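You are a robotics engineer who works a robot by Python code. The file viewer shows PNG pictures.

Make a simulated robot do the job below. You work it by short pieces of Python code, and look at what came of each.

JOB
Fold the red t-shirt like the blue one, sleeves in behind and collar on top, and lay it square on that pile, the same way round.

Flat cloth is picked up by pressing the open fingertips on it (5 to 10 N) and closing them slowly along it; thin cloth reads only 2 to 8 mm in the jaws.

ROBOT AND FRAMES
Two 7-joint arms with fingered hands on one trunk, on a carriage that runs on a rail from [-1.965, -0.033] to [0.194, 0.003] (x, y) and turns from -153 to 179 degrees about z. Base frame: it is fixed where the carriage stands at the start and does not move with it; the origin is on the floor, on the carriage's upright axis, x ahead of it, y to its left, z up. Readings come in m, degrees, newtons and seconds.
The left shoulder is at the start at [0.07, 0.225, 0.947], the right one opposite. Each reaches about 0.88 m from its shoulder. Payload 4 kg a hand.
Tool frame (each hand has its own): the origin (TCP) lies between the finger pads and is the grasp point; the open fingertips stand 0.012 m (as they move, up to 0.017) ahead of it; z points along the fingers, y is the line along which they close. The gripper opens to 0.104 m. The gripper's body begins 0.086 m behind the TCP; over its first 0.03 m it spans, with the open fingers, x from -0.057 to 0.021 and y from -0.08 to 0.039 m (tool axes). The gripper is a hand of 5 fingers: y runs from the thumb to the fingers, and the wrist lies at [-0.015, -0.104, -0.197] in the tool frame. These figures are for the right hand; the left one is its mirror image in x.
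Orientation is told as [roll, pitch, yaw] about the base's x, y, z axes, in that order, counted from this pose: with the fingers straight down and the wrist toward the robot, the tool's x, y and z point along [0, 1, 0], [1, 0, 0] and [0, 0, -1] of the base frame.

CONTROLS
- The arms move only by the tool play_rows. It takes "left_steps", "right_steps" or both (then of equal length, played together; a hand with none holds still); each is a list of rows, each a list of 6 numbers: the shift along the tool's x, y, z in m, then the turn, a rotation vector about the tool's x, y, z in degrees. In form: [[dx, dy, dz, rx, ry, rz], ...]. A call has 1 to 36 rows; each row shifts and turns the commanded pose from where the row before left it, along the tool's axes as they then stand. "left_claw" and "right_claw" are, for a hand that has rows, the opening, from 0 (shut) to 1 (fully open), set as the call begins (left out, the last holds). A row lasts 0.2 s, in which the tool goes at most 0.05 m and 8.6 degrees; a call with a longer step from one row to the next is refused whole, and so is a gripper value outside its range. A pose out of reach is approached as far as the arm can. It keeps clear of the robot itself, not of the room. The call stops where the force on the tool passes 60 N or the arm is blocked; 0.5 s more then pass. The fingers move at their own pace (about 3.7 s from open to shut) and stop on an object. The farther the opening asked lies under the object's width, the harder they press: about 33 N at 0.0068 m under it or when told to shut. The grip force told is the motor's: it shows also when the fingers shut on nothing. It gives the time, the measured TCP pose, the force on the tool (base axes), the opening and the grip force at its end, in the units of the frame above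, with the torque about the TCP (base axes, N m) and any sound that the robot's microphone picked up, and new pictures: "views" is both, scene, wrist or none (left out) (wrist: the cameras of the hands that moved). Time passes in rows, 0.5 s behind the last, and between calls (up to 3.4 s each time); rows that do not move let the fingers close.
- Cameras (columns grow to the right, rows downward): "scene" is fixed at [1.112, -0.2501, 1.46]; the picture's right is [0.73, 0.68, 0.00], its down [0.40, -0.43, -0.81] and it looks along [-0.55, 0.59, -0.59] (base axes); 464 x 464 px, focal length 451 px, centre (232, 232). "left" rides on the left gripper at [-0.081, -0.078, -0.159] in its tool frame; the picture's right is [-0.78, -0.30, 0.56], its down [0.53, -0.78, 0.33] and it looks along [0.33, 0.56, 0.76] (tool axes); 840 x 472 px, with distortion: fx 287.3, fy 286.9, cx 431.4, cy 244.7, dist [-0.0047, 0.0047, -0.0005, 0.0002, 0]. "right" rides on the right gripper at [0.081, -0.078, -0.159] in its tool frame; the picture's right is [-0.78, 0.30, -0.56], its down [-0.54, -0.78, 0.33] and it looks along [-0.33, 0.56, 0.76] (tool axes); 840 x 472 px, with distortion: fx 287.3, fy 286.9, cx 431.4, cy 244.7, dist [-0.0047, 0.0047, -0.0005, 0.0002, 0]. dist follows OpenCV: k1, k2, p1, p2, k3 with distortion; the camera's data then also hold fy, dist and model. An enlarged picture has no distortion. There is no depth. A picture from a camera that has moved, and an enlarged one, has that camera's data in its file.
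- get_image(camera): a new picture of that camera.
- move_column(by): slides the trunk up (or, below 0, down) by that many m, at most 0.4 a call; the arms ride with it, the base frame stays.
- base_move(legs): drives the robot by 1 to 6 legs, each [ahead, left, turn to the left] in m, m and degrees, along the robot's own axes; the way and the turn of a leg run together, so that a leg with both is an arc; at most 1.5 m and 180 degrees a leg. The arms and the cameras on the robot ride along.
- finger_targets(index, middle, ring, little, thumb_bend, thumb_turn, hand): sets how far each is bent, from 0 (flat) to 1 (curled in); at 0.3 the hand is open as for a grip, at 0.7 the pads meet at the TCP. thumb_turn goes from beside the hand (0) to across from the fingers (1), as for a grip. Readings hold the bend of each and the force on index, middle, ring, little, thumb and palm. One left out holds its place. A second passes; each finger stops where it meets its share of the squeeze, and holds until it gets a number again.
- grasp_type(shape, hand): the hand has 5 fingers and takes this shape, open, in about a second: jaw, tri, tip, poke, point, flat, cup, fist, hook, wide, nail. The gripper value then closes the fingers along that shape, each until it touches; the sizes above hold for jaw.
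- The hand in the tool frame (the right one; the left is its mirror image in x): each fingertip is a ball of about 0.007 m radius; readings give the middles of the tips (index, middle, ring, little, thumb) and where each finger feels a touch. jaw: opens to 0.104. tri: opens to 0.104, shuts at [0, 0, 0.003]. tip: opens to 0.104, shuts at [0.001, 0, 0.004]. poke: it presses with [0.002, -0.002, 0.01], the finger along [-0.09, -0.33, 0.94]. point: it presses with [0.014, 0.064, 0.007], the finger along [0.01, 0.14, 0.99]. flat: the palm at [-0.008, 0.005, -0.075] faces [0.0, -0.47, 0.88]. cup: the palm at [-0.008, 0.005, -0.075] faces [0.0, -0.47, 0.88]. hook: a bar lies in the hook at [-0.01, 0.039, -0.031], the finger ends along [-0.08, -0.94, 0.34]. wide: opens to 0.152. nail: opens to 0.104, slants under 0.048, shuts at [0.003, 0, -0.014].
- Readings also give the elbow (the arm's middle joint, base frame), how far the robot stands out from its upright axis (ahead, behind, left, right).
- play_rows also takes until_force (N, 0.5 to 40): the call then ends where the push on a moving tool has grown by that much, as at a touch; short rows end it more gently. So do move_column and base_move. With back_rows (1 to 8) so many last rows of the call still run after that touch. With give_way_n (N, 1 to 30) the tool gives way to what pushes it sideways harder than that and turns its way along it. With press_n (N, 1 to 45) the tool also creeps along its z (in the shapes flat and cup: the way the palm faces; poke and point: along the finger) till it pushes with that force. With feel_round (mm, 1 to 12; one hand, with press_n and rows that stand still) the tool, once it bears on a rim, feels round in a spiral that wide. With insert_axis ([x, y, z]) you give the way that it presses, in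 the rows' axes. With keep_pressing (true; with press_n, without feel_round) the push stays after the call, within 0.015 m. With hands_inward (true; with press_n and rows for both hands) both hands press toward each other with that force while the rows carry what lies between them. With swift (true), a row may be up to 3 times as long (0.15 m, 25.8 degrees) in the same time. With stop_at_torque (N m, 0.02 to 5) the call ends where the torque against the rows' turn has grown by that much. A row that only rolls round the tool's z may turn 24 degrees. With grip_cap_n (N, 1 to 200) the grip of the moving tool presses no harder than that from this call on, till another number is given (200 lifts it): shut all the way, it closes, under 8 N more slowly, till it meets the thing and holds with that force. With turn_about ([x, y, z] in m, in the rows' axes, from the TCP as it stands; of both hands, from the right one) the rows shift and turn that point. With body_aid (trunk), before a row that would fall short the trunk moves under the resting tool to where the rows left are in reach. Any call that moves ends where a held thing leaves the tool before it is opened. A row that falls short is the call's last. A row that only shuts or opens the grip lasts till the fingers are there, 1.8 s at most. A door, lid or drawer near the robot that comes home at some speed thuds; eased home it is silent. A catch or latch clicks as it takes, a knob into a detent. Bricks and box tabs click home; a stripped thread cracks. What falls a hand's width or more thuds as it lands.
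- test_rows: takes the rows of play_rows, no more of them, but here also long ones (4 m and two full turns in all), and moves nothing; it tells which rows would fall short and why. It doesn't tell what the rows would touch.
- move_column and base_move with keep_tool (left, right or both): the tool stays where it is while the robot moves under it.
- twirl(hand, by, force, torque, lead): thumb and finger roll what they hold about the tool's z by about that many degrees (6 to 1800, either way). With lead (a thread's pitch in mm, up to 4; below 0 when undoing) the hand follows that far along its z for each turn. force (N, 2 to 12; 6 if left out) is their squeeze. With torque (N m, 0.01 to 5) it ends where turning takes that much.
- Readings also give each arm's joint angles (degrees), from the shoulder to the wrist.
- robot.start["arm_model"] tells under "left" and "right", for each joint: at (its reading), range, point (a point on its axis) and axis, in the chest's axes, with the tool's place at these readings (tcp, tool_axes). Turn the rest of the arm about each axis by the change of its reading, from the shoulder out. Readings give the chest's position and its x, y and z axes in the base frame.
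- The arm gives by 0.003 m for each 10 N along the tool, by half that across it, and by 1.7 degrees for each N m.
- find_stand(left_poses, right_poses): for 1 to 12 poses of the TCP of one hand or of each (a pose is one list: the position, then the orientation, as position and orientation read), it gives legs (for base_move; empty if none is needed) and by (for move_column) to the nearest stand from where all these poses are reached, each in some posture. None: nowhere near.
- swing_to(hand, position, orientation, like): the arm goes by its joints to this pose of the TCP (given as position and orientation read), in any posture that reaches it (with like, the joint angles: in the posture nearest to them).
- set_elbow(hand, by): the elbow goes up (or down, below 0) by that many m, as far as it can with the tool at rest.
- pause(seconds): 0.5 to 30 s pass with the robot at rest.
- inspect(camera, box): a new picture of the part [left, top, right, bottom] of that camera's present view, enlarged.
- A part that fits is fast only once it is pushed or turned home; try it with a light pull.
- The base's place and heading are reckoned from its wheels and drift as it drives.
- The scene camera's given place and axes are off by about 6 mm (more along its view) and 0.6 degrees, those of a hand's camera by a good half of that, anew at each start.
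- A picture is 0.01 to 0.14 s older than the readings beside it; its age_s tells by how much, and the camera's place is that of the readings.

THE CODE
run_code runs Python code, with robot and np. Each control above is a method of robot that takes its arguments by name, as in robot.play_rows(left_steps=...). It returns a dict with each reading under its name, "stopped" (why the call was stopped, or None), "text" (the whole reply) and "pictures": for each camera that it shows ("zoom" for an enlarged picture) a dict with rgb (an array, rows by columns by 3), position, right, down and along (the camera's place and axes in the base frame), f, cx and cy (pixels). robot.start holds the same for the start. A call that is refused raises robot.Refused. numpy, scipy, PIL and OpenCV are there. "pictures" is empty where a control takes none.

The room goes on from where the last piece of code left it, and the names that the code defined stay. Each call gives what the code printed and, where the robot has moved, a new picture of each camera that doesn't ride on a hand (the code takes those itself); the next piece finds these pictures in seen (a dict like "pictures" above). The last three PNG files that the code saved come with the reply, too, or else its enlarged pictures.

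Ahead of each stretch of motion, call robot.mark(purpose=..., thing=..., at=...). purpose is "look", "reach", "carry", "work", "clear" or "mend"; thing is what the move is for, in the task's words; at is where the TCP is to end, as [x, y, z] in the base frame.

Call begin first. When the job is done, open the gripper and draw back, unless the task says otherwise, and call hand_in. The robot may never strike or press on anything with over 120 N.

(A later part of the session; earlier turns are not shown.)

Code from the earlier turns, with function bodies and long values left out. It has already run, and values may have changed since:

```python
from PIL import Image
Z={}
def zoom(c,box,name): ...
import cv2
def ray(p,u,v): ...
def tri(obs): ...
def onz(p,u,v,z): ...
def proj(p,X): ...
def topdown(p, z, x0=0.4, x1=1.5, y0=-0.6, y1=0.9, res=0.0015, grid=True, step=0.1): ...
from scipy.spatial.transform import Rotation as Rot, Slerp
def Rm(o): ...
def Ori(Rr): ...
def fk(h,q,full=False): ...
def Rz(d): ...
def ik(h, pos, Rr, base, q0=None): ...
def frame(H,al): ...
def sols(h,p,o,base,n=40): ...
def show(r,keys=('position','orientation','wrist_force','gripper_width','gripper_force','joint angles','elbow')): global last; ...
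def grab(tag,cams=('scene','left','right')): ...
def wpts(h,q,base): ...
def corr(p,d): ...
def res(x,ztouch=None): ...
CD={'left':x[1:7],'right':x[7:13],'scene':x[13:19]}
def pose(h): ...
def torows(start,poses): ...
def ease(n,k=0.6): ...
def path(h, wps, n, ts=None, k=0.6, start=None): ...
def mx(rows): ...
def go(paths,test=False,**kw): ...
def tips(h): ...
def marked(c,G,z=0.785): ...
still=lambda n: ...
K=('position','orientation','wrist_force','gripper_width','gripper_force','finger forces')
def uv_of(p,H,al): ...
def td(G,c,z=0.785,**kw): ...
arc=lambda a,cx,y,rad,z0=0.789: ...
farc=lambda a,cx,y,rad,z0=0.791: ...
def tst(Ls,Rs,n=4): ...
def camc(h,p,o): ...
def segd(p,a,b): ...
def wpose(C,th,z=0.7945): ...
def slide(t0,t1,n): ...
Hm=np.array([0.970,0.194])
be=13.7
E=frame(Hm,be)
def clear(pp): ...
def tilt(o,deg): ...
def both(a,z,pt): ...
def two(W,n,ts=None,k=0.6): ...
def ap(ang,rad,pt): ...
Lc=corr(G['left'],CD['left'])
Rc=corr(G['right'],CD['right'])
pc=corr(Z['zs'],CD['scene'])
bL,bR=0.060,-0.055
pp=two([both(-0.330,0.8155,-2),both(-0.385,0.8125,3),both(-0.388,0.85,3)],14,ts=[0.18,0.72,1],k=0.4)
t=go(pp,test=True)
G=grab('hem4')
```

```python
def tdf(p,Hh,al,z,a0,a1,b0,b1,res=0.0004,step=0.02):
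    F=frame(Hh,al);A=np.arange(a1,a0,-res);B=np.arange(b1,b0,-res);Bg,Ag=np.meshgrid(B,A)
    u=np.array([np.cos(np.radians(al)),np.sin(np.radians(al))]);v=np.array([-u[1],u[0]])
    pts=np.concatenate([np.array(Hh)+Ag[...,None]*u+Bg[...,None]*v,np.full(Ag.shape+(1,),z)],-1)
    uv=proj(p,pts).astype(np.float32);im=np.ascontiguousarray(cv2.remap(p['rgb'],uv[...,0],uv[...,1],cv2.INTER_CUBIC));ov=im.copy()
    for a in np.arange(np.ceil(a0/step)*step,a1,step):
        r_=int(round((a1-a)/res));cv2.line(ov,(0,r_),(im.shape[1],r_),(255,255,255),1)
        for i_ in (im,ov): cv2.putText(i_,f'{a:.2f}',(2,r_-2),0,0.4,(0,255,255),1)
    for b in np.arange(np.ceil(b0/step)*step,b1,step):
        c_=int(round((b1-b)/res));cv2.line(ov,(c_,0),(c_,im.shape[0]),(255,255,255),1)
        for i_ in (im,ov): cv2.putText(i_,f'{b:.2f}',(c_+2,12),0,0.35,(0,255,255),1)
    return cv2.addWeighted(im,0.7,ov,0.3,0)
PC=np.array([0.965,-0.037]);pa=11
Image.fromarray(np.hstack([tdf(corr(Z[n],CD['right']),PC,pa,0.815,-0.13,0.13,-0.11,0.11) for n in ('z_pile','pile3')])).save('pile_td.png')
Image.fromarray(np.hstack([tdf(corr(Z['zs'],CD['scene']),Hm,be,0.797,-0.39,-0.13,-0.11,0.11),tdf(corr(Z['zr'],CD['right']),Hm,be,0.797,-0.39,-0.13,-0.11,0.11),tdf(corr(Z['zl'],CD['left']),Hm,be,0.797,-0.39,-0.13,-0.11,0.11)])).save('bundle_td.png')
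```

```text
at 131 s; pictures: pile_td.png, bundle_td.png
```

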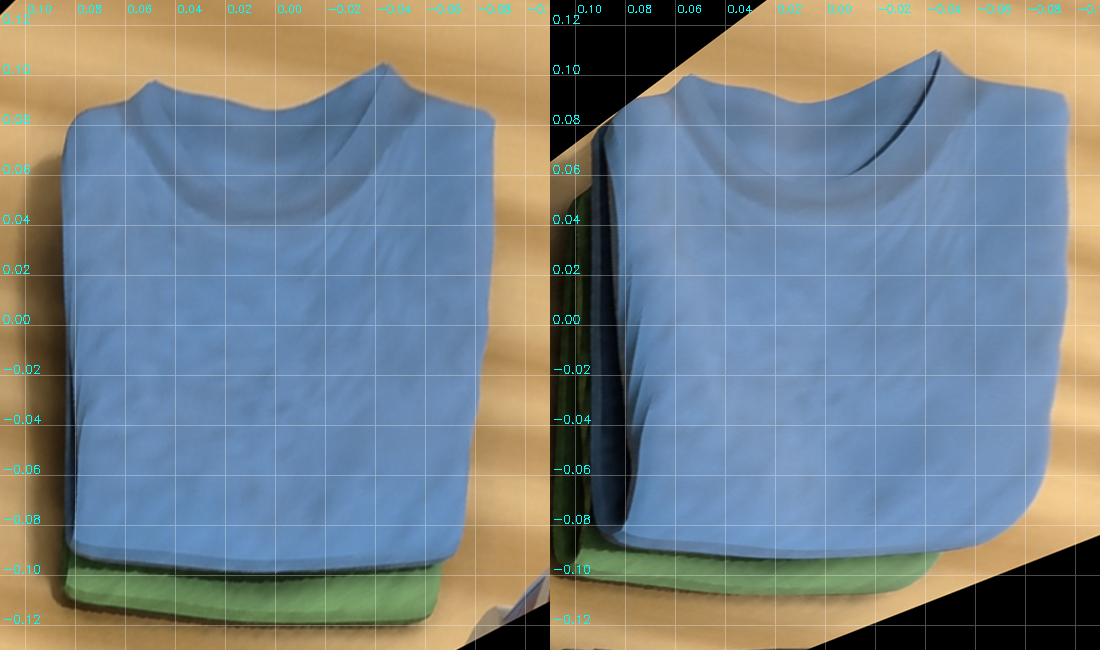

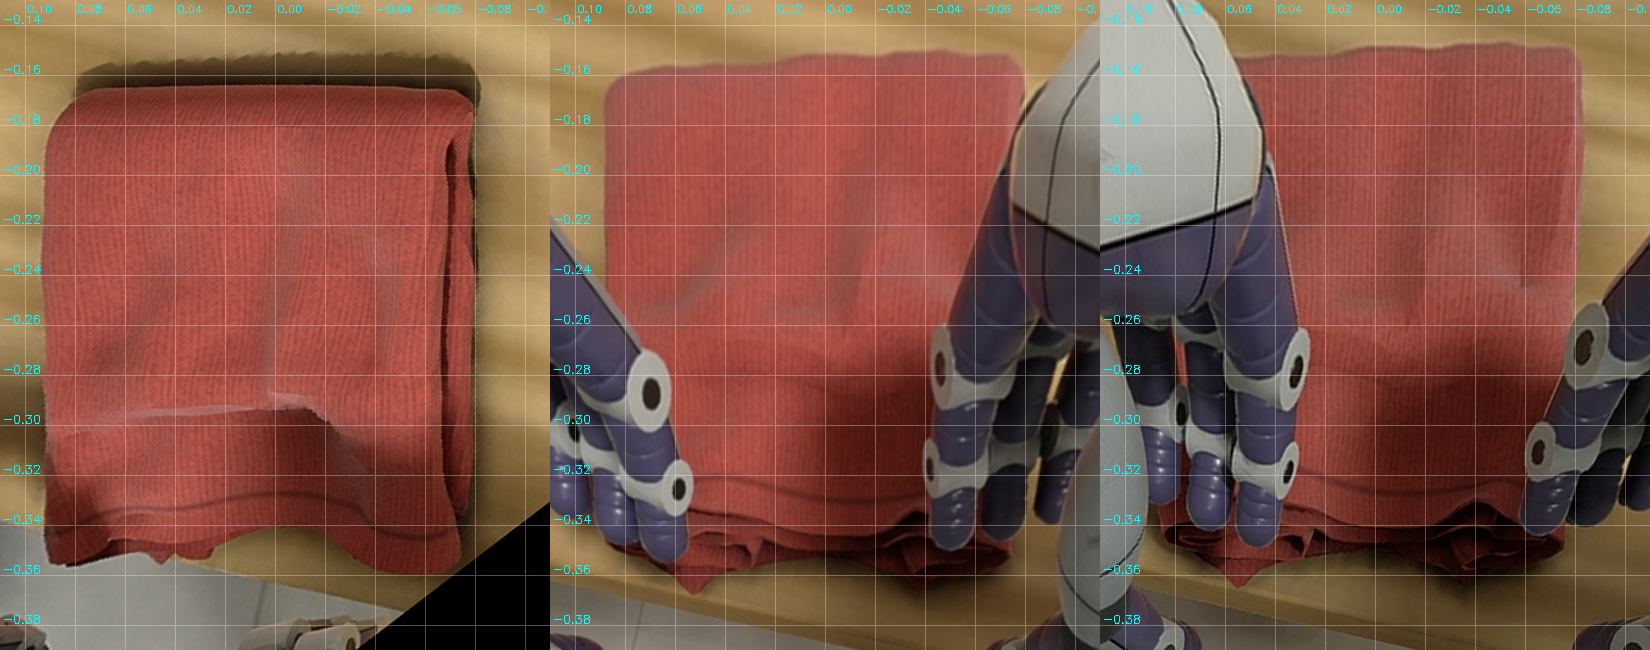

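```python
pa=10
def duo(Cc,phi,a,z,pt,b=0.0,half=0.060,tl=24,tr=13,roll=8):
    F=frame(Cc,phi);n_=np.array([-np.sin(np.radians(phi)),np.cos(np.radians(phi)),0]);T=Rot.from_rotvec(n_*np.radians(pt)).as_matrix()
    return (F(a,b+half,z),list(Ori(T@Rm([-roll,0,phi-tl])))),(F(a,b-half,z),list(Ori(T@Rm([roll,0,phi+tr]))))
def emu(w,d):
    c=np.array([0.1946,0.0036,0]);return (Rz(d)@(np.array(w[0])-c)+c,list(Ori(Rz(d)@Rm(w[1]))))
for amax,ptm in [(0.125,-38),(0.135,-42),(0.145,-48)]:
  Wt=[duo(Hm,13,-0.173,0.84,2.5,0.003),duo(Hm,13,-0.173,0.797,2.5,0.003),duo(Hm,13,-0.2,0.95,-5,0.003),duo(Hm,12,-0.15,1.03,-12,-0.04),duo(PC,pa,0.02,1.035,-28),duo(PC,pa,amax,1.02,ptm),duo(PC,pa,amax,0.97,ptm),duo(PC,pa,0.05,0.96,-36),duo(PC,pa,-0.083,0.837,-25)]
  for d in (4,5.5):
    print(amax,ptm,d,tst([emu(w[0],d) for w in Wt],[emu(w[1],d) for w in Wt],4))
    for h,i in (('left',0),('right',1)):
        q=last[h+'_joint angles'];o_=[]
        for w in Wt:
            q,e,_,pts=ik(h,w[i][0],Rm(w[i][1]),(0.1946,0.0036,8.9-d,0.946),q);o_.append((round(np.linalg.norm(pts[5]-pts[1]),3),np.round(q[4:]).tolist()))
        print('  ',h,o_[4:8])
```

```text
0.125 -38 4 left hand would fall short: row 23, 24, 25, 26, 27, 28 (row 23: the arm is stretched; short by 0.005 m and 0.0 degrees; another posture of the arm reaches the last pose; with body_aid the robot looks for a place from which the rows are in reach)
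right hand would fall short: row 22, 23, 24, 25, 26, 27, 28, 29 (row 22: joint 7 at its end (1 is at the shoulder); short by 0.015 m and 1.0 degrees; another posture of the arm reaches the last pose; with body_aid the robot looks for a place from which the rows are in reach)
   left [(np.float64(0.621), [62.0, -57.0, 28.0]), (np.float64(0.661), [73.0, -31.0, 1.0]), (np.float64(0.661), [73.0, -29.0, 1.0]), (np.float64(0.604), [47.0, -46.0, 39.0])]
   right [(np.float64(0.595), [-96.0, 48.0, -166.0]), (np.float64(0.637), [-90.0, 25.0, -170.0]), (np.float64(0.634), [-90.0, 21.0, -170.0]), (np.float64(0.58), [-101.0, 25.0, -154.0])]
0.125 -38 5.5 left hand would fall short: row 24, 25, 26, 27 (row 24: the arm is stretched; short by 0.021 m and 2.0 degrees; another posture of the arm reaches the last pose; with body_aid the robot looks for a place from which the rows are in reach)
right hand would fall short: row 22, 23, 24, 25, 26, 27, 28, 29 (row 22: joint 7 at its end (1 is at the shoulder); short by 0.024 m and 2.0 degrees; another posture of the arm reaches the last pose; with body_aid the robot looks for a place from which the rows are in reach)
   left [(np.float64(0.615), [61.0, -58.0, 30.0]), (np.float64(0.661), [73.0, -32.0, 0.0]), (np.float64(0.661), [73.0, -30.0, 1.0]), (np.float64(0.598), [45.0, -47.0, 40.0])]
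   right [(np.float64(0.6), [-96.0, 48.0, -168.0]), (np.float64(0.64), [-90.0, 24.0, -170.0]), (np.float64(0.637), [-90.0, 21.0, -170.0]), (np.float64(0.585), [-99.0, 24.0, -156.0])]
0.135 -42 4 left hand would fall short: row 23, 24, 25, 26, 27, 28 (row 23: the arm is stretched; short by 0.004 m and 0.0 degrees; another posture of the arm reaches the last pose; with body_aid the robot looks for a place from which the rows are in reach)
right hand would fall short: row 22, 23, 24, 25, 26, 27, 28, 29 (row 22: joint 7 at its end (1 is at the shoulder); short by 0.014 m and 2.0 degrees; another posture of the arm reaches the last pose; with body_aid the robot looks for a place from which the rows are in reach)
   left [(np.float64(0.621), [62.0, -57.0, 28.0]), (np.float64(0.661), [73.0, -26.0, 1.0]), (np.float64(0.661), [72.0, -24.0, 2.0]), (np.float64(0.604), [48.0, -45.0, 40.0])]
   right [(np.float64(0.595), [-96.0, 48.0, -166.0]), (np.float64(0.639), [-90.0, 20.0, -170.0]), (np.float64(0.636), [-90.0, 16.0, -170.0]), (np.float64(0.58), [-100.0, 24.0, -153.0])]
0.135 -42 5.5 left hand would fall short: row 24, 25, 26, 27 (row 24: the arm is stretched; short by 0.022 m and 3.0 degrees; another posture of the arm reaches the last pose; with body_aid the robot looks for a place from which the rows are in reach)
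right hand would fall short: row 22, 23, 24, 25, 26, 27, 28, 29 (row 22: joint 7 at its end (1 is at the shoulder); short by 0.025 m and 3.0 degrees; another posture of the arm reaches the last pose; with body_aid the robot looks for a place from which the rows are in reach)
   left [(np.float64(0.615), [61.0, -58.0, 30.0]), (np.float64(0.661), [72.0, -28.0, 1.0]), (np.float64(0.661), [72.0, -25.0, 2.0]), (np.float64(0.598), [46.0, -47.0, 41.0])]
   right [(np.float64(0.6), [-96.0, 48.0, -168.0]), (np.float64(0.642), [-90.0, 19.0, -170.0]), (np.float64(0.639), [-90.0, 16.0, -170.0]), (np.float64(0.585), [-98.0, 23.0, -155.0])]
0.145 -48 4 left hand would fall short: row 24, 25, 26, 27, 28 (row 24: the arm is stretched; short by 0.028 m and 4.0 degrees; another posture of the arm reaches the last pose; with body_aid the robot looks for a place from which the rows are in reach)
right hand would fall short: row 22, 23, 24, 25, 26, 27, 28, 29 (row 22: joint 7 at its end (1 is at the shoulder); short by 0.008 m and 1.0 degrees; another posture of the arm reaches the last pose; with body_aid the robot looks for a place from which the rows are in reach)
   left [(np.float64(0.621), [62.0, -57.0, 28.0]), (np.float64(0.661), [70.0, -20.0, 4.0]), (np.float64(0.661), [69.0, -17.0, 6.0]), (np.float64(0.604), [50.0, -44.0, 42.0])]
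   right [(np.float64(0.595), [-96.0, 48.0, -166.0]), (np.float64(0.641), [-90.0, 12.0, -170.0]), (np.float64(0.639), [-90.0, 8.0, -170.0]), (np.float64(0.58), [-98.0, 22.0, -153.0])]
0.145 -48 5.5 left hand would fall short: row 24, 25, 26, 27 (row 24: the arm is stretched; short by 0.016 m and 2.0 degrees; another posture of the arm reaches the last pose; with body_aid the robot looks for a place from which the rows are in reach)
right hand would fall short: row 22, 23, 24, 25, 26, 27, 28, 29 (row 22: joint 7 at its end (1 is at the shoulder); short by 0.012 m and 2.0 degrees; another posture of the arm reaches the last pose; with body_aid the robot looks for a place from which the rows are in reach)
   left [(np.float64(0.615), [61.0, -58.0, 30.0]), (np.float64(0.661), [66.0, -21.0, 3.0]), (np.float64(0.661), [65.0, -18.0, 2.0]), (np.float64(0.598), [45.0, -48.0, 39.0])]
   right [(np.float64(0.6), [-96.0, 48.0, -168.0]), (np.float64(0.643), [-90.0, 12.0, -170.0]), (np.float64(0.642), [-90.0, 8.0, -170.0]), (np.float64(0.585), [-95.0, 21.0, -155.0])]
at 131 s; pictures: scene
```

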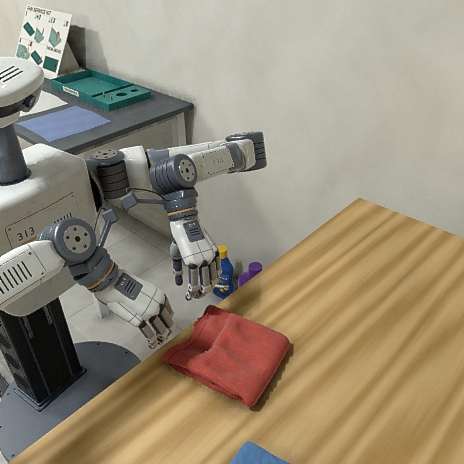

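```python
def ev(w,base,q0):
    o={}
    for h,i in (('left',0),('right',1)):
        p,Rr=w[i][0],Rm(w[i][1]);sg=1 if h=='left' else -1
        wr=p+Rr@np.array([0.015*sg,-0.1044,-0.1973]);sh=np.array([base[0],base[1],base[3]])+Rz(base[2])@np.array([0.07,0.225*sg,0])
        q,e,ea,pts=ik(h,p,Rr,base,q0[h]);o[h]=(round(float(np.linalg.norm(wr-sh)),3),np.round(q[3:]).tolist(),round(e,3))
    cl=camc('left',*w[0]);cr=camc('right',*w[1]);o['cam']=round(float(np.linalg.norm(cl-cr)),3)
    return o
q0={'left':[92,20,-85,35,85,-35,5],'right':[98,0,-92,35,-95,35,-155]}
for hd in (1,3):
  for ptm in (-35,-42,-50):
    for tl,tr in ((34,0),(38,-4)):
        w=duo(PC,pa,0.125,0.99,ptm,tl=tl,tr=tr);print(hd,ptm,tl,tr,ev(w,(0.1946,0.0036,hd,1.04),q0))
```

```text
1 -35 34 0 {'left': (0.656, [21.0, 82.0, -30.0, -6.0], np.float64(0.0)), 'right': (0.65, [29.0, -97.0, 22.0, -162.0], np.float64(0.0)), 'cam': 0.06}
1 -35 38 -4 {'left': (0.66, [12.0, 89.0, -32.0, -22.0], np.float64(0.0)), 'right': (0.647, [31.0, -106.0, 21.0, -147.0], np.float64(0.0)), 'cam': 0.063}
1 -42 34 0 {'left': (0.642, [35.0, 63.0, -24.0, 16.0], np.float64(0.0)), 'right': (0.638, [38.0, -125.0, 16.0, -140.0], np.float64(0.0)), 'cam': 0.06}
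1 -42 38 -4 {'left': (0.645, [32.0, 73.0, -24.0, 2.0], np.float64(0.0)), 'right': (0.635, [39.0, -137.0, 20.0, -130.0], np.float64(0.0)), 'cam': 0.063}
1 -50 34 0 {'left': (0.629, [43.0, 33.0, -24.0, 28.0], np.float64(0.0)), 'right': (0.629, [43.0, -153.0, 16.0, -140.0], np.float64(0.0)), 'cam': 0.06}
1 -50 38 -4 {'left': (0.631, [42.0, 44.0, -22.0, 20.0], np.float64(0.0)), 'right': (0.627, [44.0, -162.0, 19.0, -136.0], np.float64(0.0)), 'cam': 0.063}
3 -35 34 0 {'left': (0.665, [7.0, 89.0, -30.0, -19.0], np.float64(0.002)), 'right': (0.642, [35.0, -103.0, 21.0, -153.0], np.float64(0.0)), 'cam': 0.06}
3 -35 38 -4 {'left': (0.669, [7.0, 93.0, -31.0, -27.0], np.float64(0.005)), 'right': (0.639, [37.0, -113.0, 23.0, -140.0], np.float64(0.0)), 'cam': 0.063}
3 -42 34 0 {'left': (0.65, [28.0, 71.0, -23.0, 8.0], np.float64(0.0)), 'right': (0.63, [43.0, -132.0, 19.0, -137.0], np.float64(0.0)), 'cam': 0.06}
3 -42 38 -4 {'left': (0.653, [25.0, 80.0, -24.0, -7.0], np.float64(0.0)), 'right': (0.627, [44.0, -141.0, 22.0, -128.0], np.float64(0.0)), 'cam': 0.063}
3 -50 34 0 {'left': (0.637, [38.0, 37.0, -22.0, 26.0], np.float64(0.0)), 'right': (0.621, [47.0, -156.0, 18.0, -139.0], np.float64(0.0)), 'cam': 0.06}
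3 -50 38 -4 {'left': (0.64, [36.0, 49.0, -19.0, 17.0], np.float64(0.0)), 'right': (0.619, [48.0, -162.0, 23.0, -149.0], np.float64(0.0)), 'cam': 0.063}
at 131 s; pictures: none, as the robot has not moved
```

```python
w=duo(Hm,12.5,-0.174,0.803,2.5,0.0,half=0.056,tl=24,tr=12)
print(w)
robot.mark(purpose='reach',thing='fold edge of the red t-shirt',at=list(w[1][0]))
r=robot.base_move(legs=[[0,0,-8]]);show(r)
w1=duo(Hm,12.5,-0.28,0.862,2.5,-0.015,half=0.057,tl=26,tr=9);w2=duo(Hm,12.5,-0.180,0.845,2.5,0.0,half=0.056,tl=24,tr=12)
w3=duo(Hm,12.5,-0.174,0.826,2.5,0.0,half=0.056,tl=24,tr=12)
pp=two([w1,w2,w3],14,ts=[0.4,0.8,1]);clear(pp);t=go(pp,test=True)
assert 'every row is in reach' in t['text']
r=go(pp,left_claw=0.29,right_claw=0.29)
G=grab('prefold')
for h in ('left','right'): print(h,[np.round(np.r_[uv_of(t_,Hm,be),t_[2]],4).tolist() for t_ in tips(h)])
zoom('left',[350,100,700,400],'zl');zoom('right',[160,100,510,400],'zr');zoom('scene',[200,290,340,430],'zs')
```

```text
((array([0.78800388, 0.21101208, 0.803     ]), [np.float64(-9.01738046756525), np.float64(2.283743680496991), np.float64(-11.520279023382948)]), (array([0.81224511, 0.10166693, 0.803     ]), [np.float64(8.520095055023194), np.float64(2.445335435765102), np.float64(24.511100369827552)]))
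t 132.5 stopped None base [0.1934, 0.0027, 1.0] [0.1946, 0.0034, 0.9463]
  left {'position': [0.5967, 0.1058, 0.8494], 'orientation': [-9.2, 2.6, -18.4], 'wrist_force': [-0.4, 0.1, 0.0], 'gripper_width': 0.0312, 'gripper_force': 0.0, 'joint angles': [92.9, 51.5, -70.2, 136.4, 79.0, -82.7, 69.6], 'elbow': [0.482, 0.488, 0.965]}
  right {'position': [0.6088, -0.009, 0.8497], 'orientation': [8.6, 2.9, 18.9], 'wrist_force': [0.2, 0.5, -0.3], 'gripper_width': 0.0308, 'gripper_force': 0.1, 'joint angles': [112.7, 36.5, -92.1, 129.9, -100.9, 72.3, -96.4], 'elbow': [0.535, -0.402, 1.056]}
min cam-cam, camL-armR, camR-armL, palms [0.05  0.149 0.141 0.161] max reach [0.451 0.539] q7R -130
max step {'left_steps': (np.float64(0.0304), np.float64(1.1)), 'right_steps': (np.float64(0.0304), np.float64(0.7))}
every row is in reach
left fingertips at the last pose, as now bent (base frame): [[0.809, 0.2, 0.822], [0.812, 0.217, 0.82], [0.816, 0.234, 0.821], [0.821, 0.25, 0.83], [0.764, 0.215, 0.824]]
right fingertips at the last pose, as now bent (base frame): [[0.829, 0.117, 0.822], [0.837, 0.102, 0.819], [0.844, 0.087, 0.821], [0.853, 0.073, 0.83], [0.79, 0.092, 0.824]]
max step {'left_steps': (np.float64(0.0304), np.float64(1.1)), 'right_steps': (np.float64(0.0304), np.float64(0.7))}
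t 135.8 stopped None base [0.1934, 0.0028, 1.0] [0.1946, 0.0037, 0.9464]
  left {'position': [0.7878, 0.211, 0.8261], 'orientation': [-9.1, 2.5, -11.5], 'wrist_force': [0.0, 0.4, 0.5], 'gripper_width': 0.0308, 'gripper_force': 0.1, 'joint angles': [86.8, 52.2, -72.6, 101.0, 76.7, -72.4, 39.8], 'elbow': [0.48, 0.49, 0.94]}
  right {'position': [0.8119, 0.102, 0.8259], 'orientation': [8.7, 2.4, 24.4], 'wrist_force': [0.2, 0.5, -0.3], 'gripper_width': 0.0298, 'gripper_force': 0.0, 'joint angles': [101.7, 11.8, -93.9, 78.0, -98.2, 60.9, -129.4], 'elbow': [0.599, -0.265, 1.014]}
left [[-0.1555, 0.044, 0.8222], [-0.1485, 0.0589, 0.8195], [-0.1407, 0.0743, 0.8202], [-0.132, 0.0902, 0.8299], [-0.195, 0.0698, 0.8242]]
right [[-0.1554, -0.0412, 0.8214], [-0.1527, -0.0573, 0.8194], [-0.1472, -0.0734, 0.8204], [-0.1424, -0.0895, 0.8307], [-0.1983, -0.0564, 0.8238]]
zl (475, 840, 3) {'position': array([0.7078, 0.1708, 0.9989]), 'right': array([-0.4768, -0.775 , -0.4146]), 'down': array([-0.6837,  0.6235, -0.3794]), 'along': array([ 0.5526,  0.1026, -0.8271]), 'f': 453.3, 'cx': 272.3, 'cy': 228.6, 'age_s': 0.107}
zr (475, 840, 3) {'position': array([0.724 , 0.1234, 0.9969]), 'right': array([ 0.6374, -0.6448,  0.4216]), 'down': array([-0.5242, -0.764 , -0.3761]), 'along': array([ 0.5647,  0.0188, -0.8251]), 'f': 453.2, 'cx': 572.0, 'cy': 228.6, 'age_s': 0.082}
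zs (464, 464, 3) {'position': array([ 1.112 , -0.2501,  1.46  ]), 'right': array([0.7306, 0.6828, 0.    ]), 'down': array([ 0.4027, -0.4308, -0.8076]), 'along': array([-0.5515,  0.59  , -0.5897]), 'f': 1494.5, 'cx': 106.1, 'cy': -192.2, 'age_s': 0.104}
at 136 s; pictures: scene, zl.png, zr.png, zs.png
```

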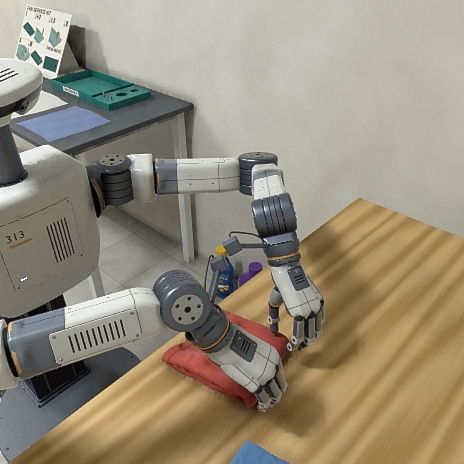

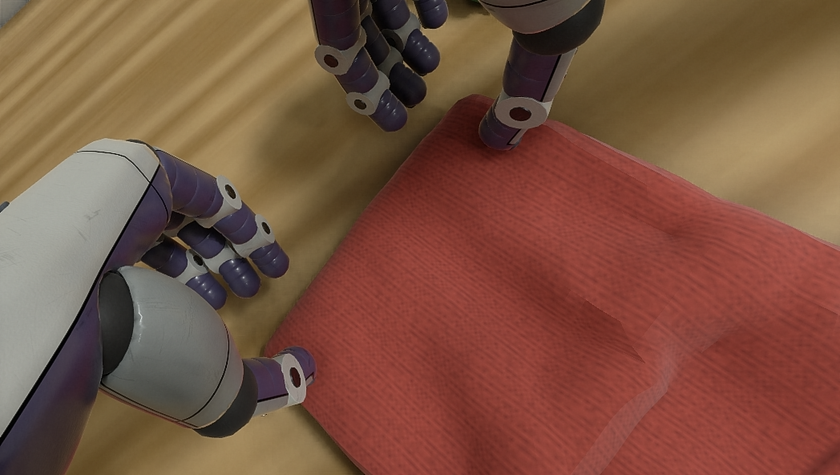

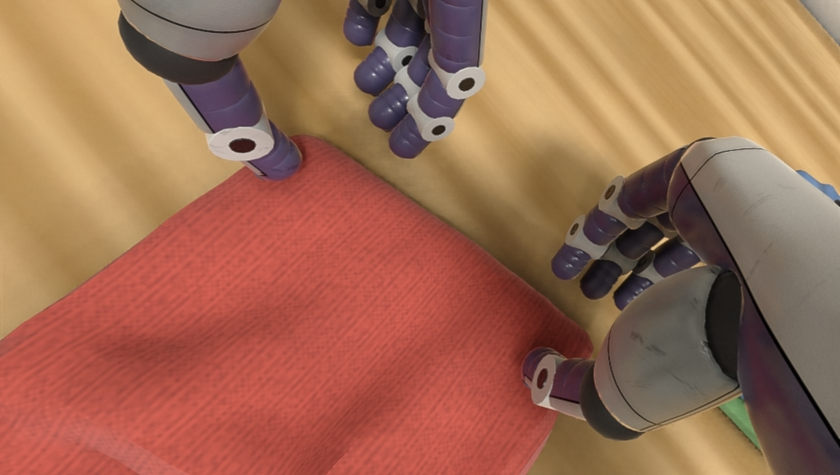

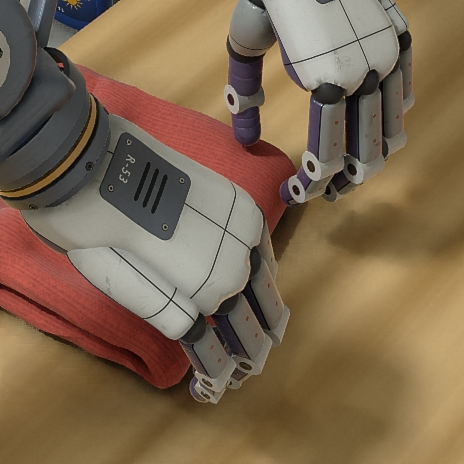

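```python
ims=[]
for c,n in (('left','zl'),('right','zr')):
    im=tdf(corr(Z[n],CD[c]),Hm,be,0.799,-0.27,-0.11,-0.12,0.12,res=0.0004,step=0.02)
    for h in ('left','right'):
        for t_ in tips(h):
            a,b=uv_of(t_,Hm,be);cv2.circle(im,(int((0.12-b)/0.0004),int((-0.11-a)/0.0004)),17,(0,255,0),1)
    ims.append(im)
Image.fromarray(np.hstack(ims)).save('fold_td.png')
```

```text
at 136 s; pictures: fold_td.png
```

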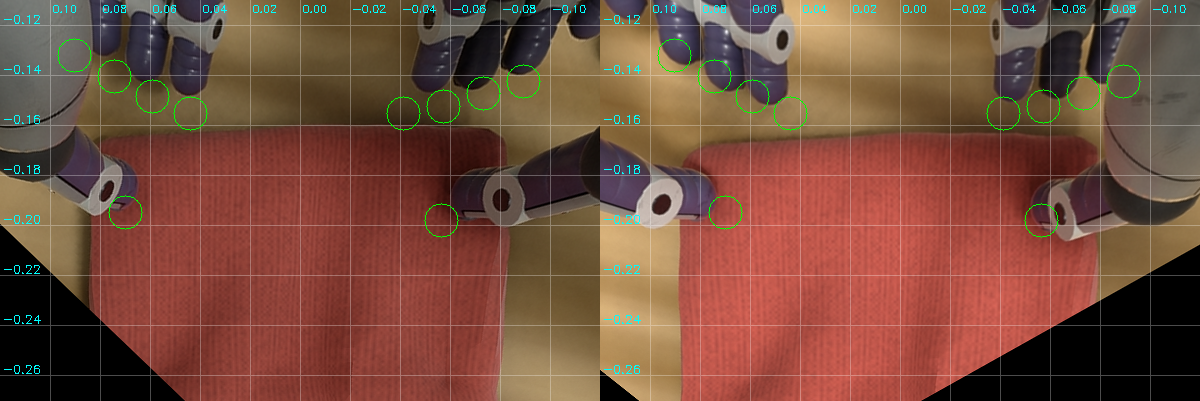

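```python
w=duo(Hm,12.5,-0.1715,0.8005,2.5,-0.004,half=0.056,tl=24,tr=12)
r=go(two([w],6))
robot.mark(purpose='work',thing='pinch the fold edge of the red t-shirt',at=[0.80,0.093,0.797])
r=robot.play_rows(left_steps=still(6),right_steps=still(6),press_n=7);show(r,K)
print(np.round(tips('left'),4),np.round(tips('right'),4),r['left_torque'],r['right_torque'])
zoom('left',[350,130,650,380],'zl0')
ok=min(r['left_wrist_force'][2],r['right_wrist_force'][2])>4
if ok:
    r=robot.play_rows(left_steps=[[0,-0.0026,0,0,0,0]]*5+still(5),right_steps=[[0,-0.0026,0,0,0,0]]*5+still(5),press_n=7,left_claw=0,right_claw=0,grip_cap_n=15);show(r,K)
    print(r['left_fingertips'],r['right_fingertips'])
    zoom('left',[350,130,650,380],'zl');zoom('right',[210,130,510,380],'zr')
```

```text
max step {'left_steps': (np.float64(0.0056), np.float64(0.1)), 'right_steps': (np.float64(0.0056), np.float64(0.0))}
t 137.7 stopped None base [0.1934, 0.0028, 1.0] [0.1943, 0.0037, 0.9465]
  left {'position': [0.7908, 0.2076, 0.8014], 'orientation': [-9.0, 2.1, -11.5], 'wrist_force': [-0.3, 0.5, 1.5], 'gripper_width': 0.0306, 'gripper_force': 0.0, 'joint angles': [84.1, 52.1, -73.4, 101.5, 74.0, -69.6, 40.5], 'elbow': [0.48, 0.49, 0.929]}
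  right {'position': [0.8151, 0.0981, 0.8014], 'orientation': [8.7, 2.4, 24.4], 'wrist_force': [0.2, 0.5, 0.7], 'gripper_width': 0.0298, 'gripper_force': 0.0, 'joint angles': [99.6, 12.3, -95.1, 78.5, -100.1, 58.9, -128.9], 'elbow': [0.601, -0.268, 1.001]}
t 139.3 stopped None base [0.1934, 0.0028, 1.0] [0.1932, 0.0033, 0.9465]
  left {'position': [0.7904, 0.2064, 0.7982], 'orientation': [-9.0, 2.0, -11.5], 'wrist_force': [-0.5, 1.0, 5.8], 'gripper_width': 0.0308, 'gripper_force': 0.2, 'finger forces': [0.0, 0.0, 0.0, 0.0, 0.1, 0.1]}
  right {'position': [0.8141, 0.0991, 0.7972], 'orientation': [8.7, 2.4, 24.4], 'wrist_force': [0.2, 0.0, 7.3], 'gripper_width': 0.0304, 'gripper_force': 0.1, 'finger forces': [0.0, 0.0, 0.0, 0.0, 0.0, 0.0]}
[[0.8112 0.1953 0.7945]
 [0.8144 0.2115 0.7918]
 [0.8183 0.2282 0.7925]
 [0.823  0.2457 0.8023]
 [0.7676 0.2098 0.7958]] [[0.831  0.1143 0.7927]
 [0.8374 0.0993 0.7907]
 [0.8465 0.0849 0.7917]
 [0.855  0.0705 0.802 ]
 [0.7929 0.0893 0.7951]] [-0.02, 0.14, -0.04] [-0.11, 0.19, 0.0]
zl0 (475, 840, 3) {'position': array([0.709 , 0.1664, 0.9702]), 'right': array([-0.4742, -0.7747, -0.4184]), 'down': array([-0.6801,  0.6241, -0.3846]), 'along': array([ 0.5591,  0.1022, -0.8228]), 'f': 544.1, 'cx': 290.0, 'cy': 217.4, 'age_s': 0.101}
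t 141.8 stopped None base [0.1934, 0.0028, 1.0] [0.1933, 0.0036, 0.9464]
  left {'position': [0.7779, 0.2082, 0.7998], 'orientation': [-9.1, 1.8, -11.6], 'wrist_force': [1.0, -2.3, 6.7], 'gripper_width': 0.0, 'gripper_force': 14.6, 'finger forces': [0.0, 0.1, 0.0, 0.1, 0.0, 0.1]}
  right {'position': [0.8027, 0.0957, 0.799], 'orientation': [8.4, 2.2, 24.5], 'wrist_force': [0.9, 3.8, 6.6], 'gripper_width': 0.0, 'gripper_force': 14.4, 'finger forces': [0.0, 0.0, 0.0, 0.0, 0.0, 0.0]}
[[-0.0048, 0.0053, 0.0046], [0.0111, 0.0044, 0.0051], [0.0281, 0.0001, -0.0001], [0.0435, 0.0019, -0.0114], [0.0, -0.0106, 0.0037]] [[0.0035, 0.0047, 0.0045], [-0.0103, 0.0053, 0.0062], [-0.0266, -0.0006, 0.0006], [-0.0434, 0.0019, -0.0123], [-0.0013, -0.0115, 0.0043]]
zl (475, 840, 3) {'position': array([0.6957, 0.1689, 0.9717]), 'right': array([-0.4728, -0.776 , -0.4175]), 'down': array([-0.678,  0.623, -0.39 ]), 'along': array([ 0.5628,  0.0986, -0.8207]), 'f': 544.1, 'cx': 290.0, 'cy': 217.4, 'age_s': 0.097}
zr (475, 840, 3) {'position': array([0.7139, 0.1171, 0.9697]), 'right': array([ 0.6369, -0.6423,  0.4262]), 'down': array([-0.5201, -0.7662, -0.3775]), 'along': array([ 0.5691,  0.0187, -0.8221]), 'f': 543.9, 'cx': 555.4, 'cy': 217.4, 'age_s': 0.092}
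at 142 s; pictures: scene, zl0.png, zl.png, zr.png
```

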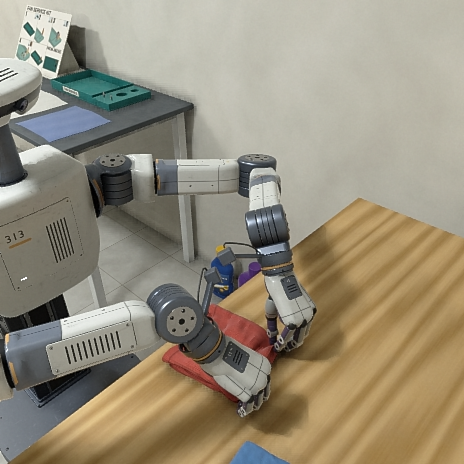

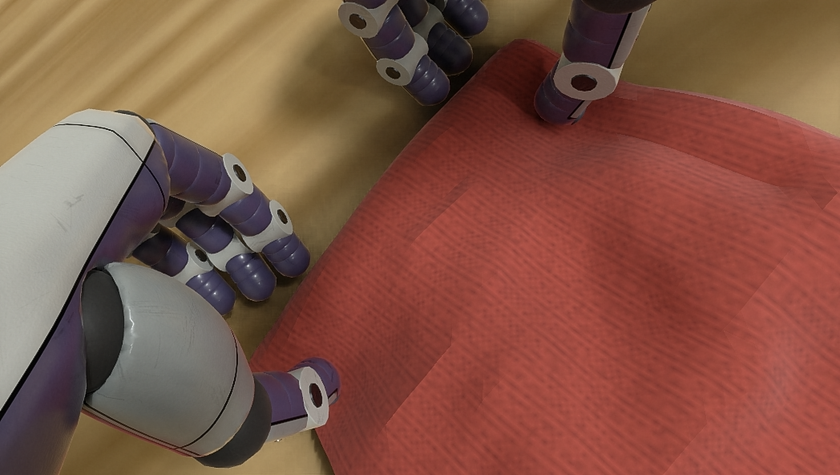

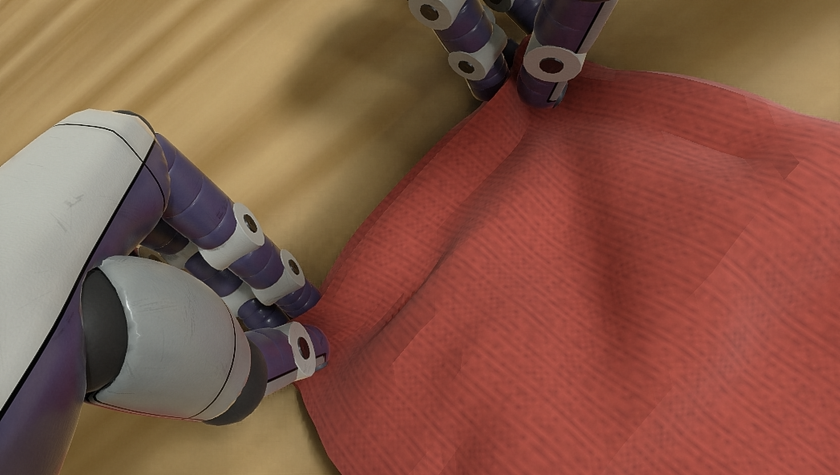

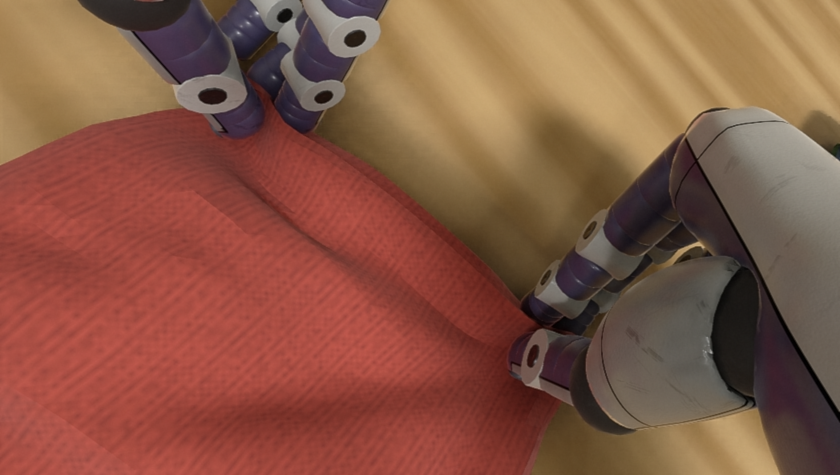

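```python
robot.mark(purpose='carry',thing='folded red t-shirt to the pile',at=[0.80,0.096,0.886])
r=robot.move_column(by=0.09);show(r)
G=grab('lift5')
zoom('scene',[160,260,340,440],'zs');zoom('left',[350,60,840,470],'zl');zoom('right',[0,60,510,470],'zr')
```

```text
t 143.8 stopped None base [0.1934, 0.0028, 1.0] [0.1949, 0.0038, 1.0363]
  left {'position': [0.7784, 0.2087, 0.8839], 'orientation': [-9.1, 2.1, -11.5], 'wrist_force': [0.5, -2.2, 0.0], 'gripper_width': 0.0, 'gripper_force': 14.7, 'joint angles': [82.9, 53.9, -73.2, 104.7, 73.2, -69.3, 42.0], 'elbow': [0.471, 0.497, 1.015]}
  right {'position': [0.8033, 0.0944, 0.8828], 'orientation': [8.4, 2.6, 24.5], 'wrist_force': [0.0, 2.4, -0.8], 'gripper_width': 0.0, 'gripper_force': 15.0, 'joint angles': [99.4, 13.8, -95.7, 82.3, -101.9, 58.9, -126.4], 'elbow': [0.6, -0.276, 1.089]}
zs (464, 464, 3) {'position': array([ 1.112 , -0.2501,  1.46  ]), 'right': array([0.7306, 0.6828, 0.    ]), 'down': array([ 0.4027, -0.4308, -0.8076]), 'along': array([-0.5515,  0.59  , -0.5897]), 'f': 1162.4, 'cx': 185.6, 'cy': -72.2, 'age_s': 0.104}
zl (475, 840, 3) {'position': array([0.6972, 0.1691, 1.0561]), 'right': array([-0.4748, -0.7752, -0.4167]), 'down': array([-0.6806,  0.6236, -0.3845]), 'along': array([ 0.558 ,  0.101 , -0.8237]), 'f': 331.7, 'cx': 339.7, 'cy': 213.4, 'age_s': 0.106}
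zr (475, 840, 3) {'position': array([0.7155, 0.1162, 1.0538]), 'right': array([ 0.6397, -0.6405,  0.4249]), 'down': array([-0.5216, -0.7678, -0.3721]), 'along': array([ 0.5646,  0.0163, -0.8252]), 'f': 331.7, 'cx': 500.1, 'cy': 213.4, 'age_s': 0.082}
at 144 s; pictures: scene, zs.png, zl.png, zr.png
```

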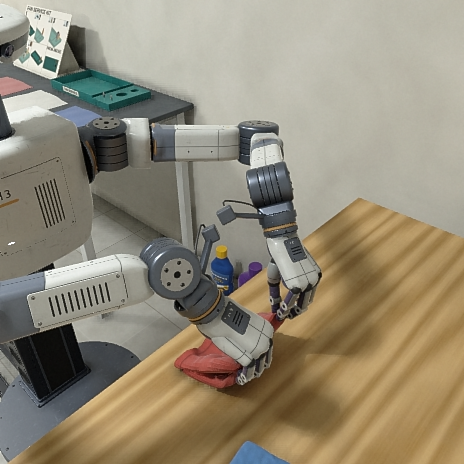

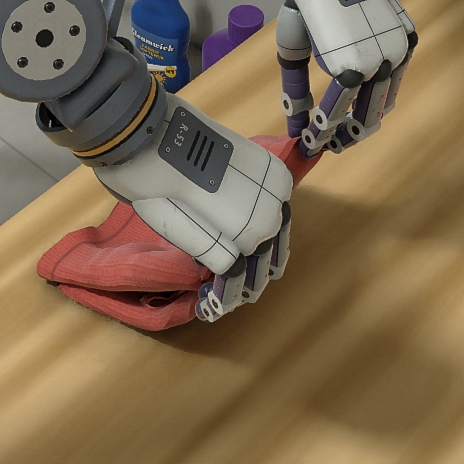

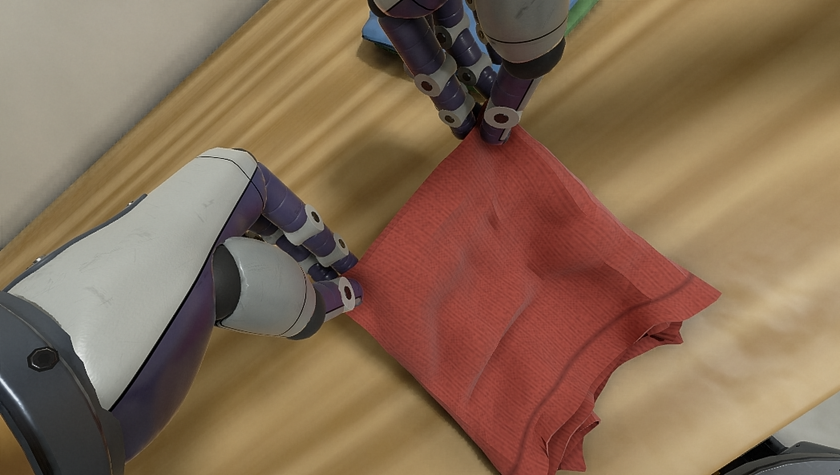

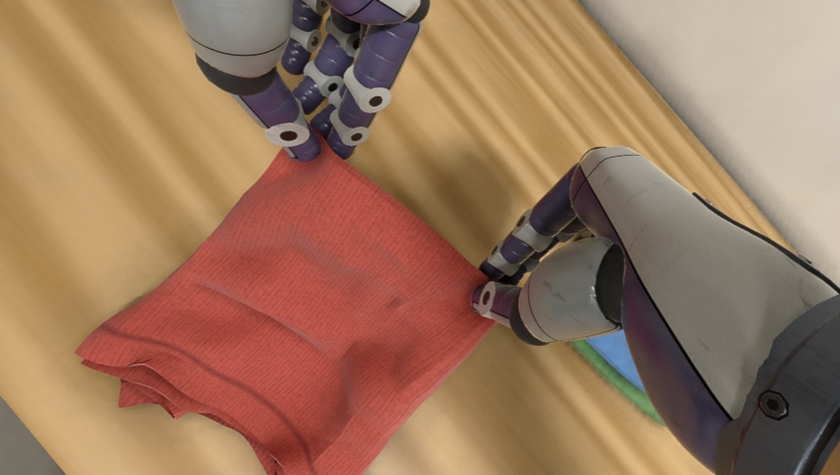

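```python
mid=(np.array(last['left_position'])+np.array(last['right_position']))/2;print(mid,uv_of(mid,Hm,12.5))
HF=0.0575
W=[duo(Hm,12.5,-0.192,0.945,0,-0.003,half=HF,tl=25,tr=11),duo(Hm,12.2,-0.185,1.0,-5,-0.008,half=HF,tl=27,tr=9),duo(Hm,11.5,-0.155,1.035,-11,-0.03,half=HF,tl=29,tr=7)]
pp=two(W,16);clear(pp);t=go(pp,test=True)
assert 'every row is in reach' in t['text']
robot.mark(purpose='carry',thing='folded red t-shirt to the pile',at=[0.895,-0.11,0.837])
r=go(pp)
G=grab('hang')
zoom('scene',[160,240,380,460],'zs');zoom('left',[350,60,840,470],'zl');zoom('right',[0,60,510,470],'zr')
```

```text
[0.79085 0.15155 0.88335] [-0.18409129 -0.00266861]
min cam-cam, camL-armR, camR-armL, palms [0.053 0.153 0.141 0.164] max reach [0.465 0.525] q7R -126
max step {'left_steps': (np.float64(0.0147), np.float64(1.5)), 'right_steps': (np.float64(0.0147), np.float64(1.6))}
every row is in reach
left fingertips at the last pose, as now bent (base frame): [[0.817, 0.184, 1.032], [0.821, 0.2, 1.03], [0.821, 0.217, 1.035], [0.826, 0.232, 1.046], [0.804, 0.193, 1.03]]
right fingertips at the last pose, as now bent (base frame): [[0.838, 0.08, 1.033], [0.844, 0.07, 1.03], [0.844, 0.051, 1.033], [0.85, 0.035, 1.043], [0.825, 0.074, 1.03]]
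max step {'left_steps': (np.float64(0.0147), np.float64(1.5)), 'right_steps': (np.float64(0.0147), np.float64(1.6))}
t 147.4 stopped None base [0.1934, 0.0028, 1.0] [0.1947, 0.0037, 1.0362]
  left {'position': [0.8124, 0.1899, 1.0356], 'orientation': [-2.7, -9.4, -18.3], 'wrist_force': [0.2, -1.3, -0.2], 'gripper_width': 0.0, 'gripper_force': 14.4, 'joint angles': [96.0, 47.0, -67.5, 97.5, 75.4, -75.1, 32.3], 'elbow': [0.501, 0.47, 1.069]}
  right {'position': [0.8355, 0.0769, 1.0362], 'orientation': [6.7, -10.6, 18.8], 'wrist_force': [-0.3, 1.7, -0.8], 'gripper_width': 0.0, 'gripper_force': 15.2, 'joint angles': [111.1, 15.9, -90.5, 81.4, -104.4, 63.0, -123.4], 'elbow': [0.58, -0.289, 1.156]}
zs (464, 464, 3) {'position': array([ 1.112 , -0.2501,  1.46  ]), 'right': array([0.7306, 0.6828, 0.    ]), 'down': array([ 0.4027, -0.4308, -0.8076]), 'along': array([-0.5515,  0.59  , -0.5897]), 'f': 951.1, 'cx': 151.9, 'cy': -16.9, 'age_s': 0.1}
zl (475, 840, 3) {'position': array([0.6907, 0.1523, 1.1829]), 'right': array([-0.4455, -0.6969, -0.562 ]), 'down': array([-0.5097,  0.7135, -0.4808]), 'along': array([ 0.736 ,  0.0723, -0.6731]), 'f': 331.7, 'cx': 339.7, 'cy': 213.4, 'age_s': 0.089}
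zr (475, 840, 3) {'position': array([0.7133, 0.1006, 1.1846]), 'right': array([ 0.4646, -0.7238,  0.5101]), 'down': array([-0.4939, -0.6899, -0.5292]), 'along': array([ 0.735 , -0.0061, -0.678 ]), 'f': 331.7, 'cx': 500.1, 'cy': 213.4, 'age_s': 0.088}
at 148 s; pictures: scene, zs.png, zl.png, zr.png
```

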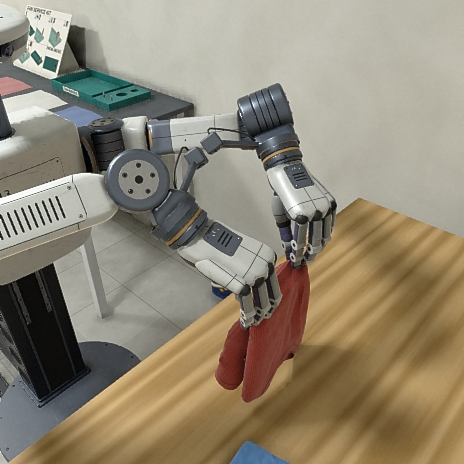

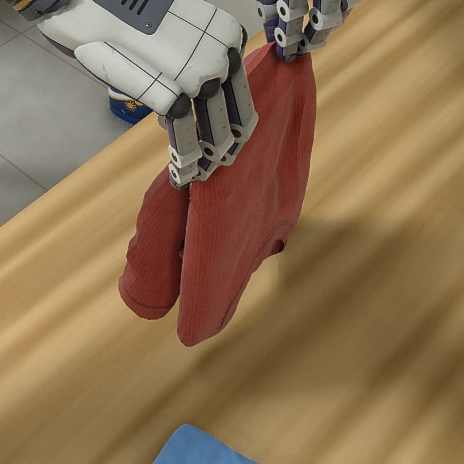

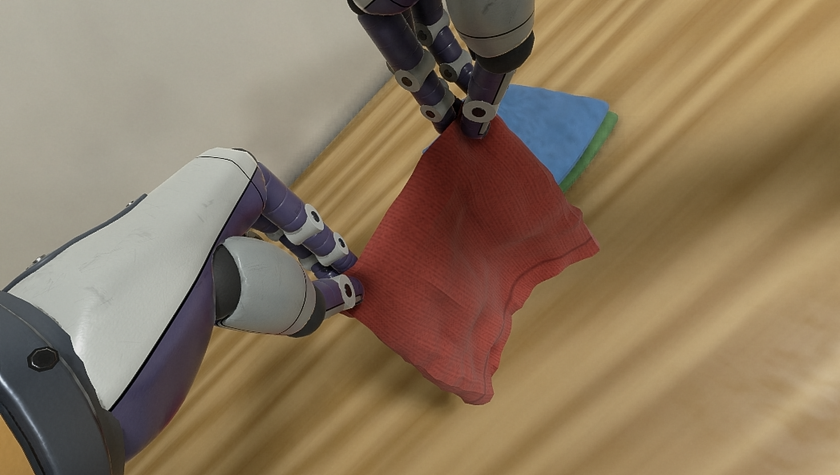

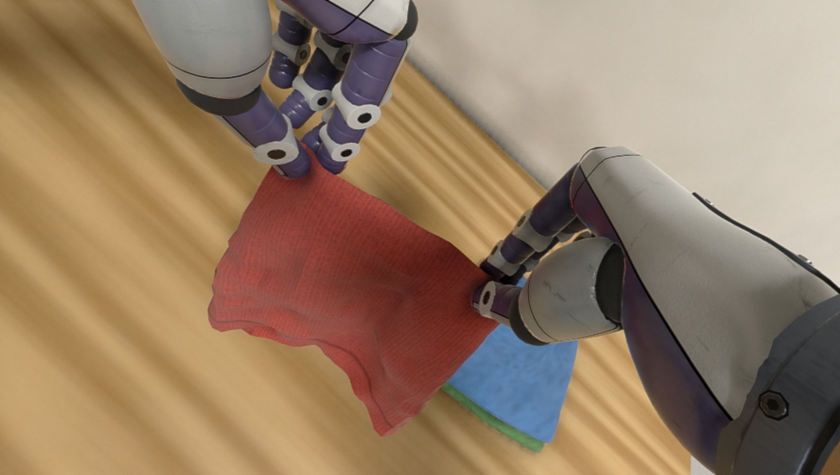

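```python
Lz=corr(Z['zl'],CD['left']);Rz_=corr(Z['zr'],CD['right']);Sz=corr(Z['zs'],CD['scene'])
mid=(np.array(last['left_position'])+np.array(last['right_position']))/2
def rel(X): return np.round(np.r_[uv_of(X,mid[:2],11.5),X[2]-mid[2]],3)
for n,a,b in [('hem R',(599,251),(384,437)),('hem L',(478,404),(212,325)),('hem mid',(512,316),(320,346))]:
    X,e=tri([(Lz,*a),(Rz_,*b)]);print(n,rel(X),e)
for n,uv,bb in [('shoulder R',(190,346),-0.072),('hem R near',(122,298),-0.078),('hem R flap',(155,318),-0.075),('collar L',(283,250),0.05),('collar R',(222,328),-0.04)]:
    o,d=ray(Sz,*uv);nn=np.array([-np.sin(np.radians(11.5)),np.cos(np.radians(11.5)),0]);t_=(bb-(o-mid)@nn)/(d@nn);print(n,rel(o+d*t_))
zoom('scene',[205,310,315,420],'zs2')
```

```text
hem R [-0.062 -0.078 -0.173] [0.0018, 0.0018]
hem L [-0.049  0.082 -0.185] [0.0036, 0.0036]
hem mid [-0.03   0.005 -0.181] [0.0011, 0.0011]
shoulder R [-0.001 -0.072 -0.199]
hem R near [-0.057 -0.078 -0.175]
hem R flap [-0.03  -0.075 -0.183]
collar L [ 0.016  0.05  -0.208]
collar R [ 0.008 -0.04  -0.21 ]
zs2 (464, 464, 3) {'position': array([ 1.112 , -0.2501,  1.46  ]), 'right': array([0.7306, 0.6828, 0.    ]), 'down': array([ 0.4027, -0.4308, -0.8076]), 'along': array([-0.5515,  0.59  , -0.5897]), 'f': 1902.1, 'cx': 113.9, 'cy': -329.0, 'age_s': 0.105}
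at 149 s; pictures: zs2.png
```

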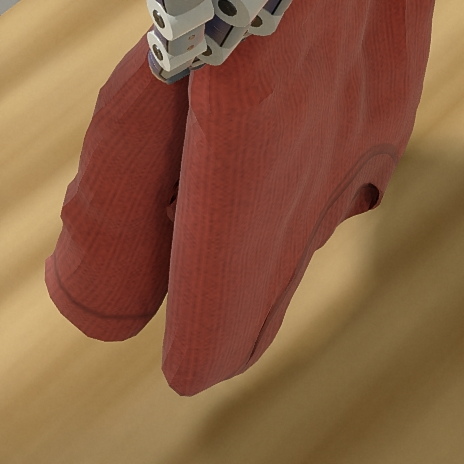

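```python
for amax,ptm,tl,tr in [(0.135,-45,34,0),(0.145,-50,34,0),(0.152,-54,34,1),(0.148,-52,34,2)]:
    Wt=[duo(PC,pa,-0.04,1.045,-22,0.07,half=HF,tl=31,tr=3),duo(PC,pa,0.07,1.045,-38,0.012,half=HF,tl=tl,tr=tr),duo(PC,pa,amax,1.04,ptm,half=HF,tl=tl,tr=tr),duo(PC,pa,amax,0.985,ptm,half=HF,tl=tl,tr=tr),duo(PC,pa,0.07,0.985,-43,half=HF,tl=tl,tr=tr),duo(PC,pa,-0.03,0.93,-33,half=HF,tl=30,tr=5),duo(PC,pa,-0.09,0.835,-27,half=HF,tl=28,tr=8)]
    print(amax,ptm,tst([w[0] for w in Wt],[w[1] for w in Wt],5))
    print('   ',ev(Wt[2],(0.1947,0.0037,1.0,1.036),q0),ev(Wt[3],(0.1947,0.0037,1.0,1.036),q0))
```

```text
0.135 -45 every row is in reach
    {'left': (0.652, [26.0, 74.0, -24.0, 4.0], np.float64(0.0)), 'right': (0.647, [31.0, -110.0, 14.0, -149.0], np.float64(0.0)), 'cam': 0.055} {'left': (0.646, [31.0, 61.0, -21.0, 16.0], np.float64(0.0)), 'right': (0.643, [34.0, -130.0, 13.0, -141.0], np.float64(0.0)), 'cam': 0.055}
0.145 -50 every row is in reach
    {'left': (0.652, [26.0, 67.0, -18.0, 9.0], np.float64(0.0)), 'right': (0.65, [28.0, -122.0, 9.0, -147.0], np.float64(0.0)), 'cam': 0.055} {'left': (0.648, [30.0, 48.0, -17.0, 20.0], np.float64(0.0)), 'right': (0.649, [29.0, -139.0, 9.0, -148.0], np.float64(0.0)), 'cam': 0.055}
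0.152 -54 every row is in reach
    {'left': (0.653, [25.0, 57.0, -15.0, 14.0], np.float64(0.0)), 'right': (0.655, [23.0, -117.0, 4.0, -157.0], np.float64(0.0)), 'cam': 0.056} {'left': (0.65, [28.0, 35.0, -14.0, 22.0], np.float64(0.0)), 'right': (0.654, [24.0, -125.0, 2.0, -167.0], np.float64(0.0)), 'cam': 0.056}
0.148 -52 every row is in reach
    {'left': (0.652, [26.0, 61.0, -16.0, 12.0], np.float64(0.0)), 'right': (0.653, [25.0, -109.0, 5.0, -157.0], np.float64(0.0)), 'cam': 0.057} {'left': (0.648, [30.0, 41.0, -16.0, 22.0], np.float64(0.0)), 'right': (0.652, [27.0, -127.0, 5.0, -159.0], np.float64(0.0)), 'cam': 0.057}
at 149 s; pictures: scene
```

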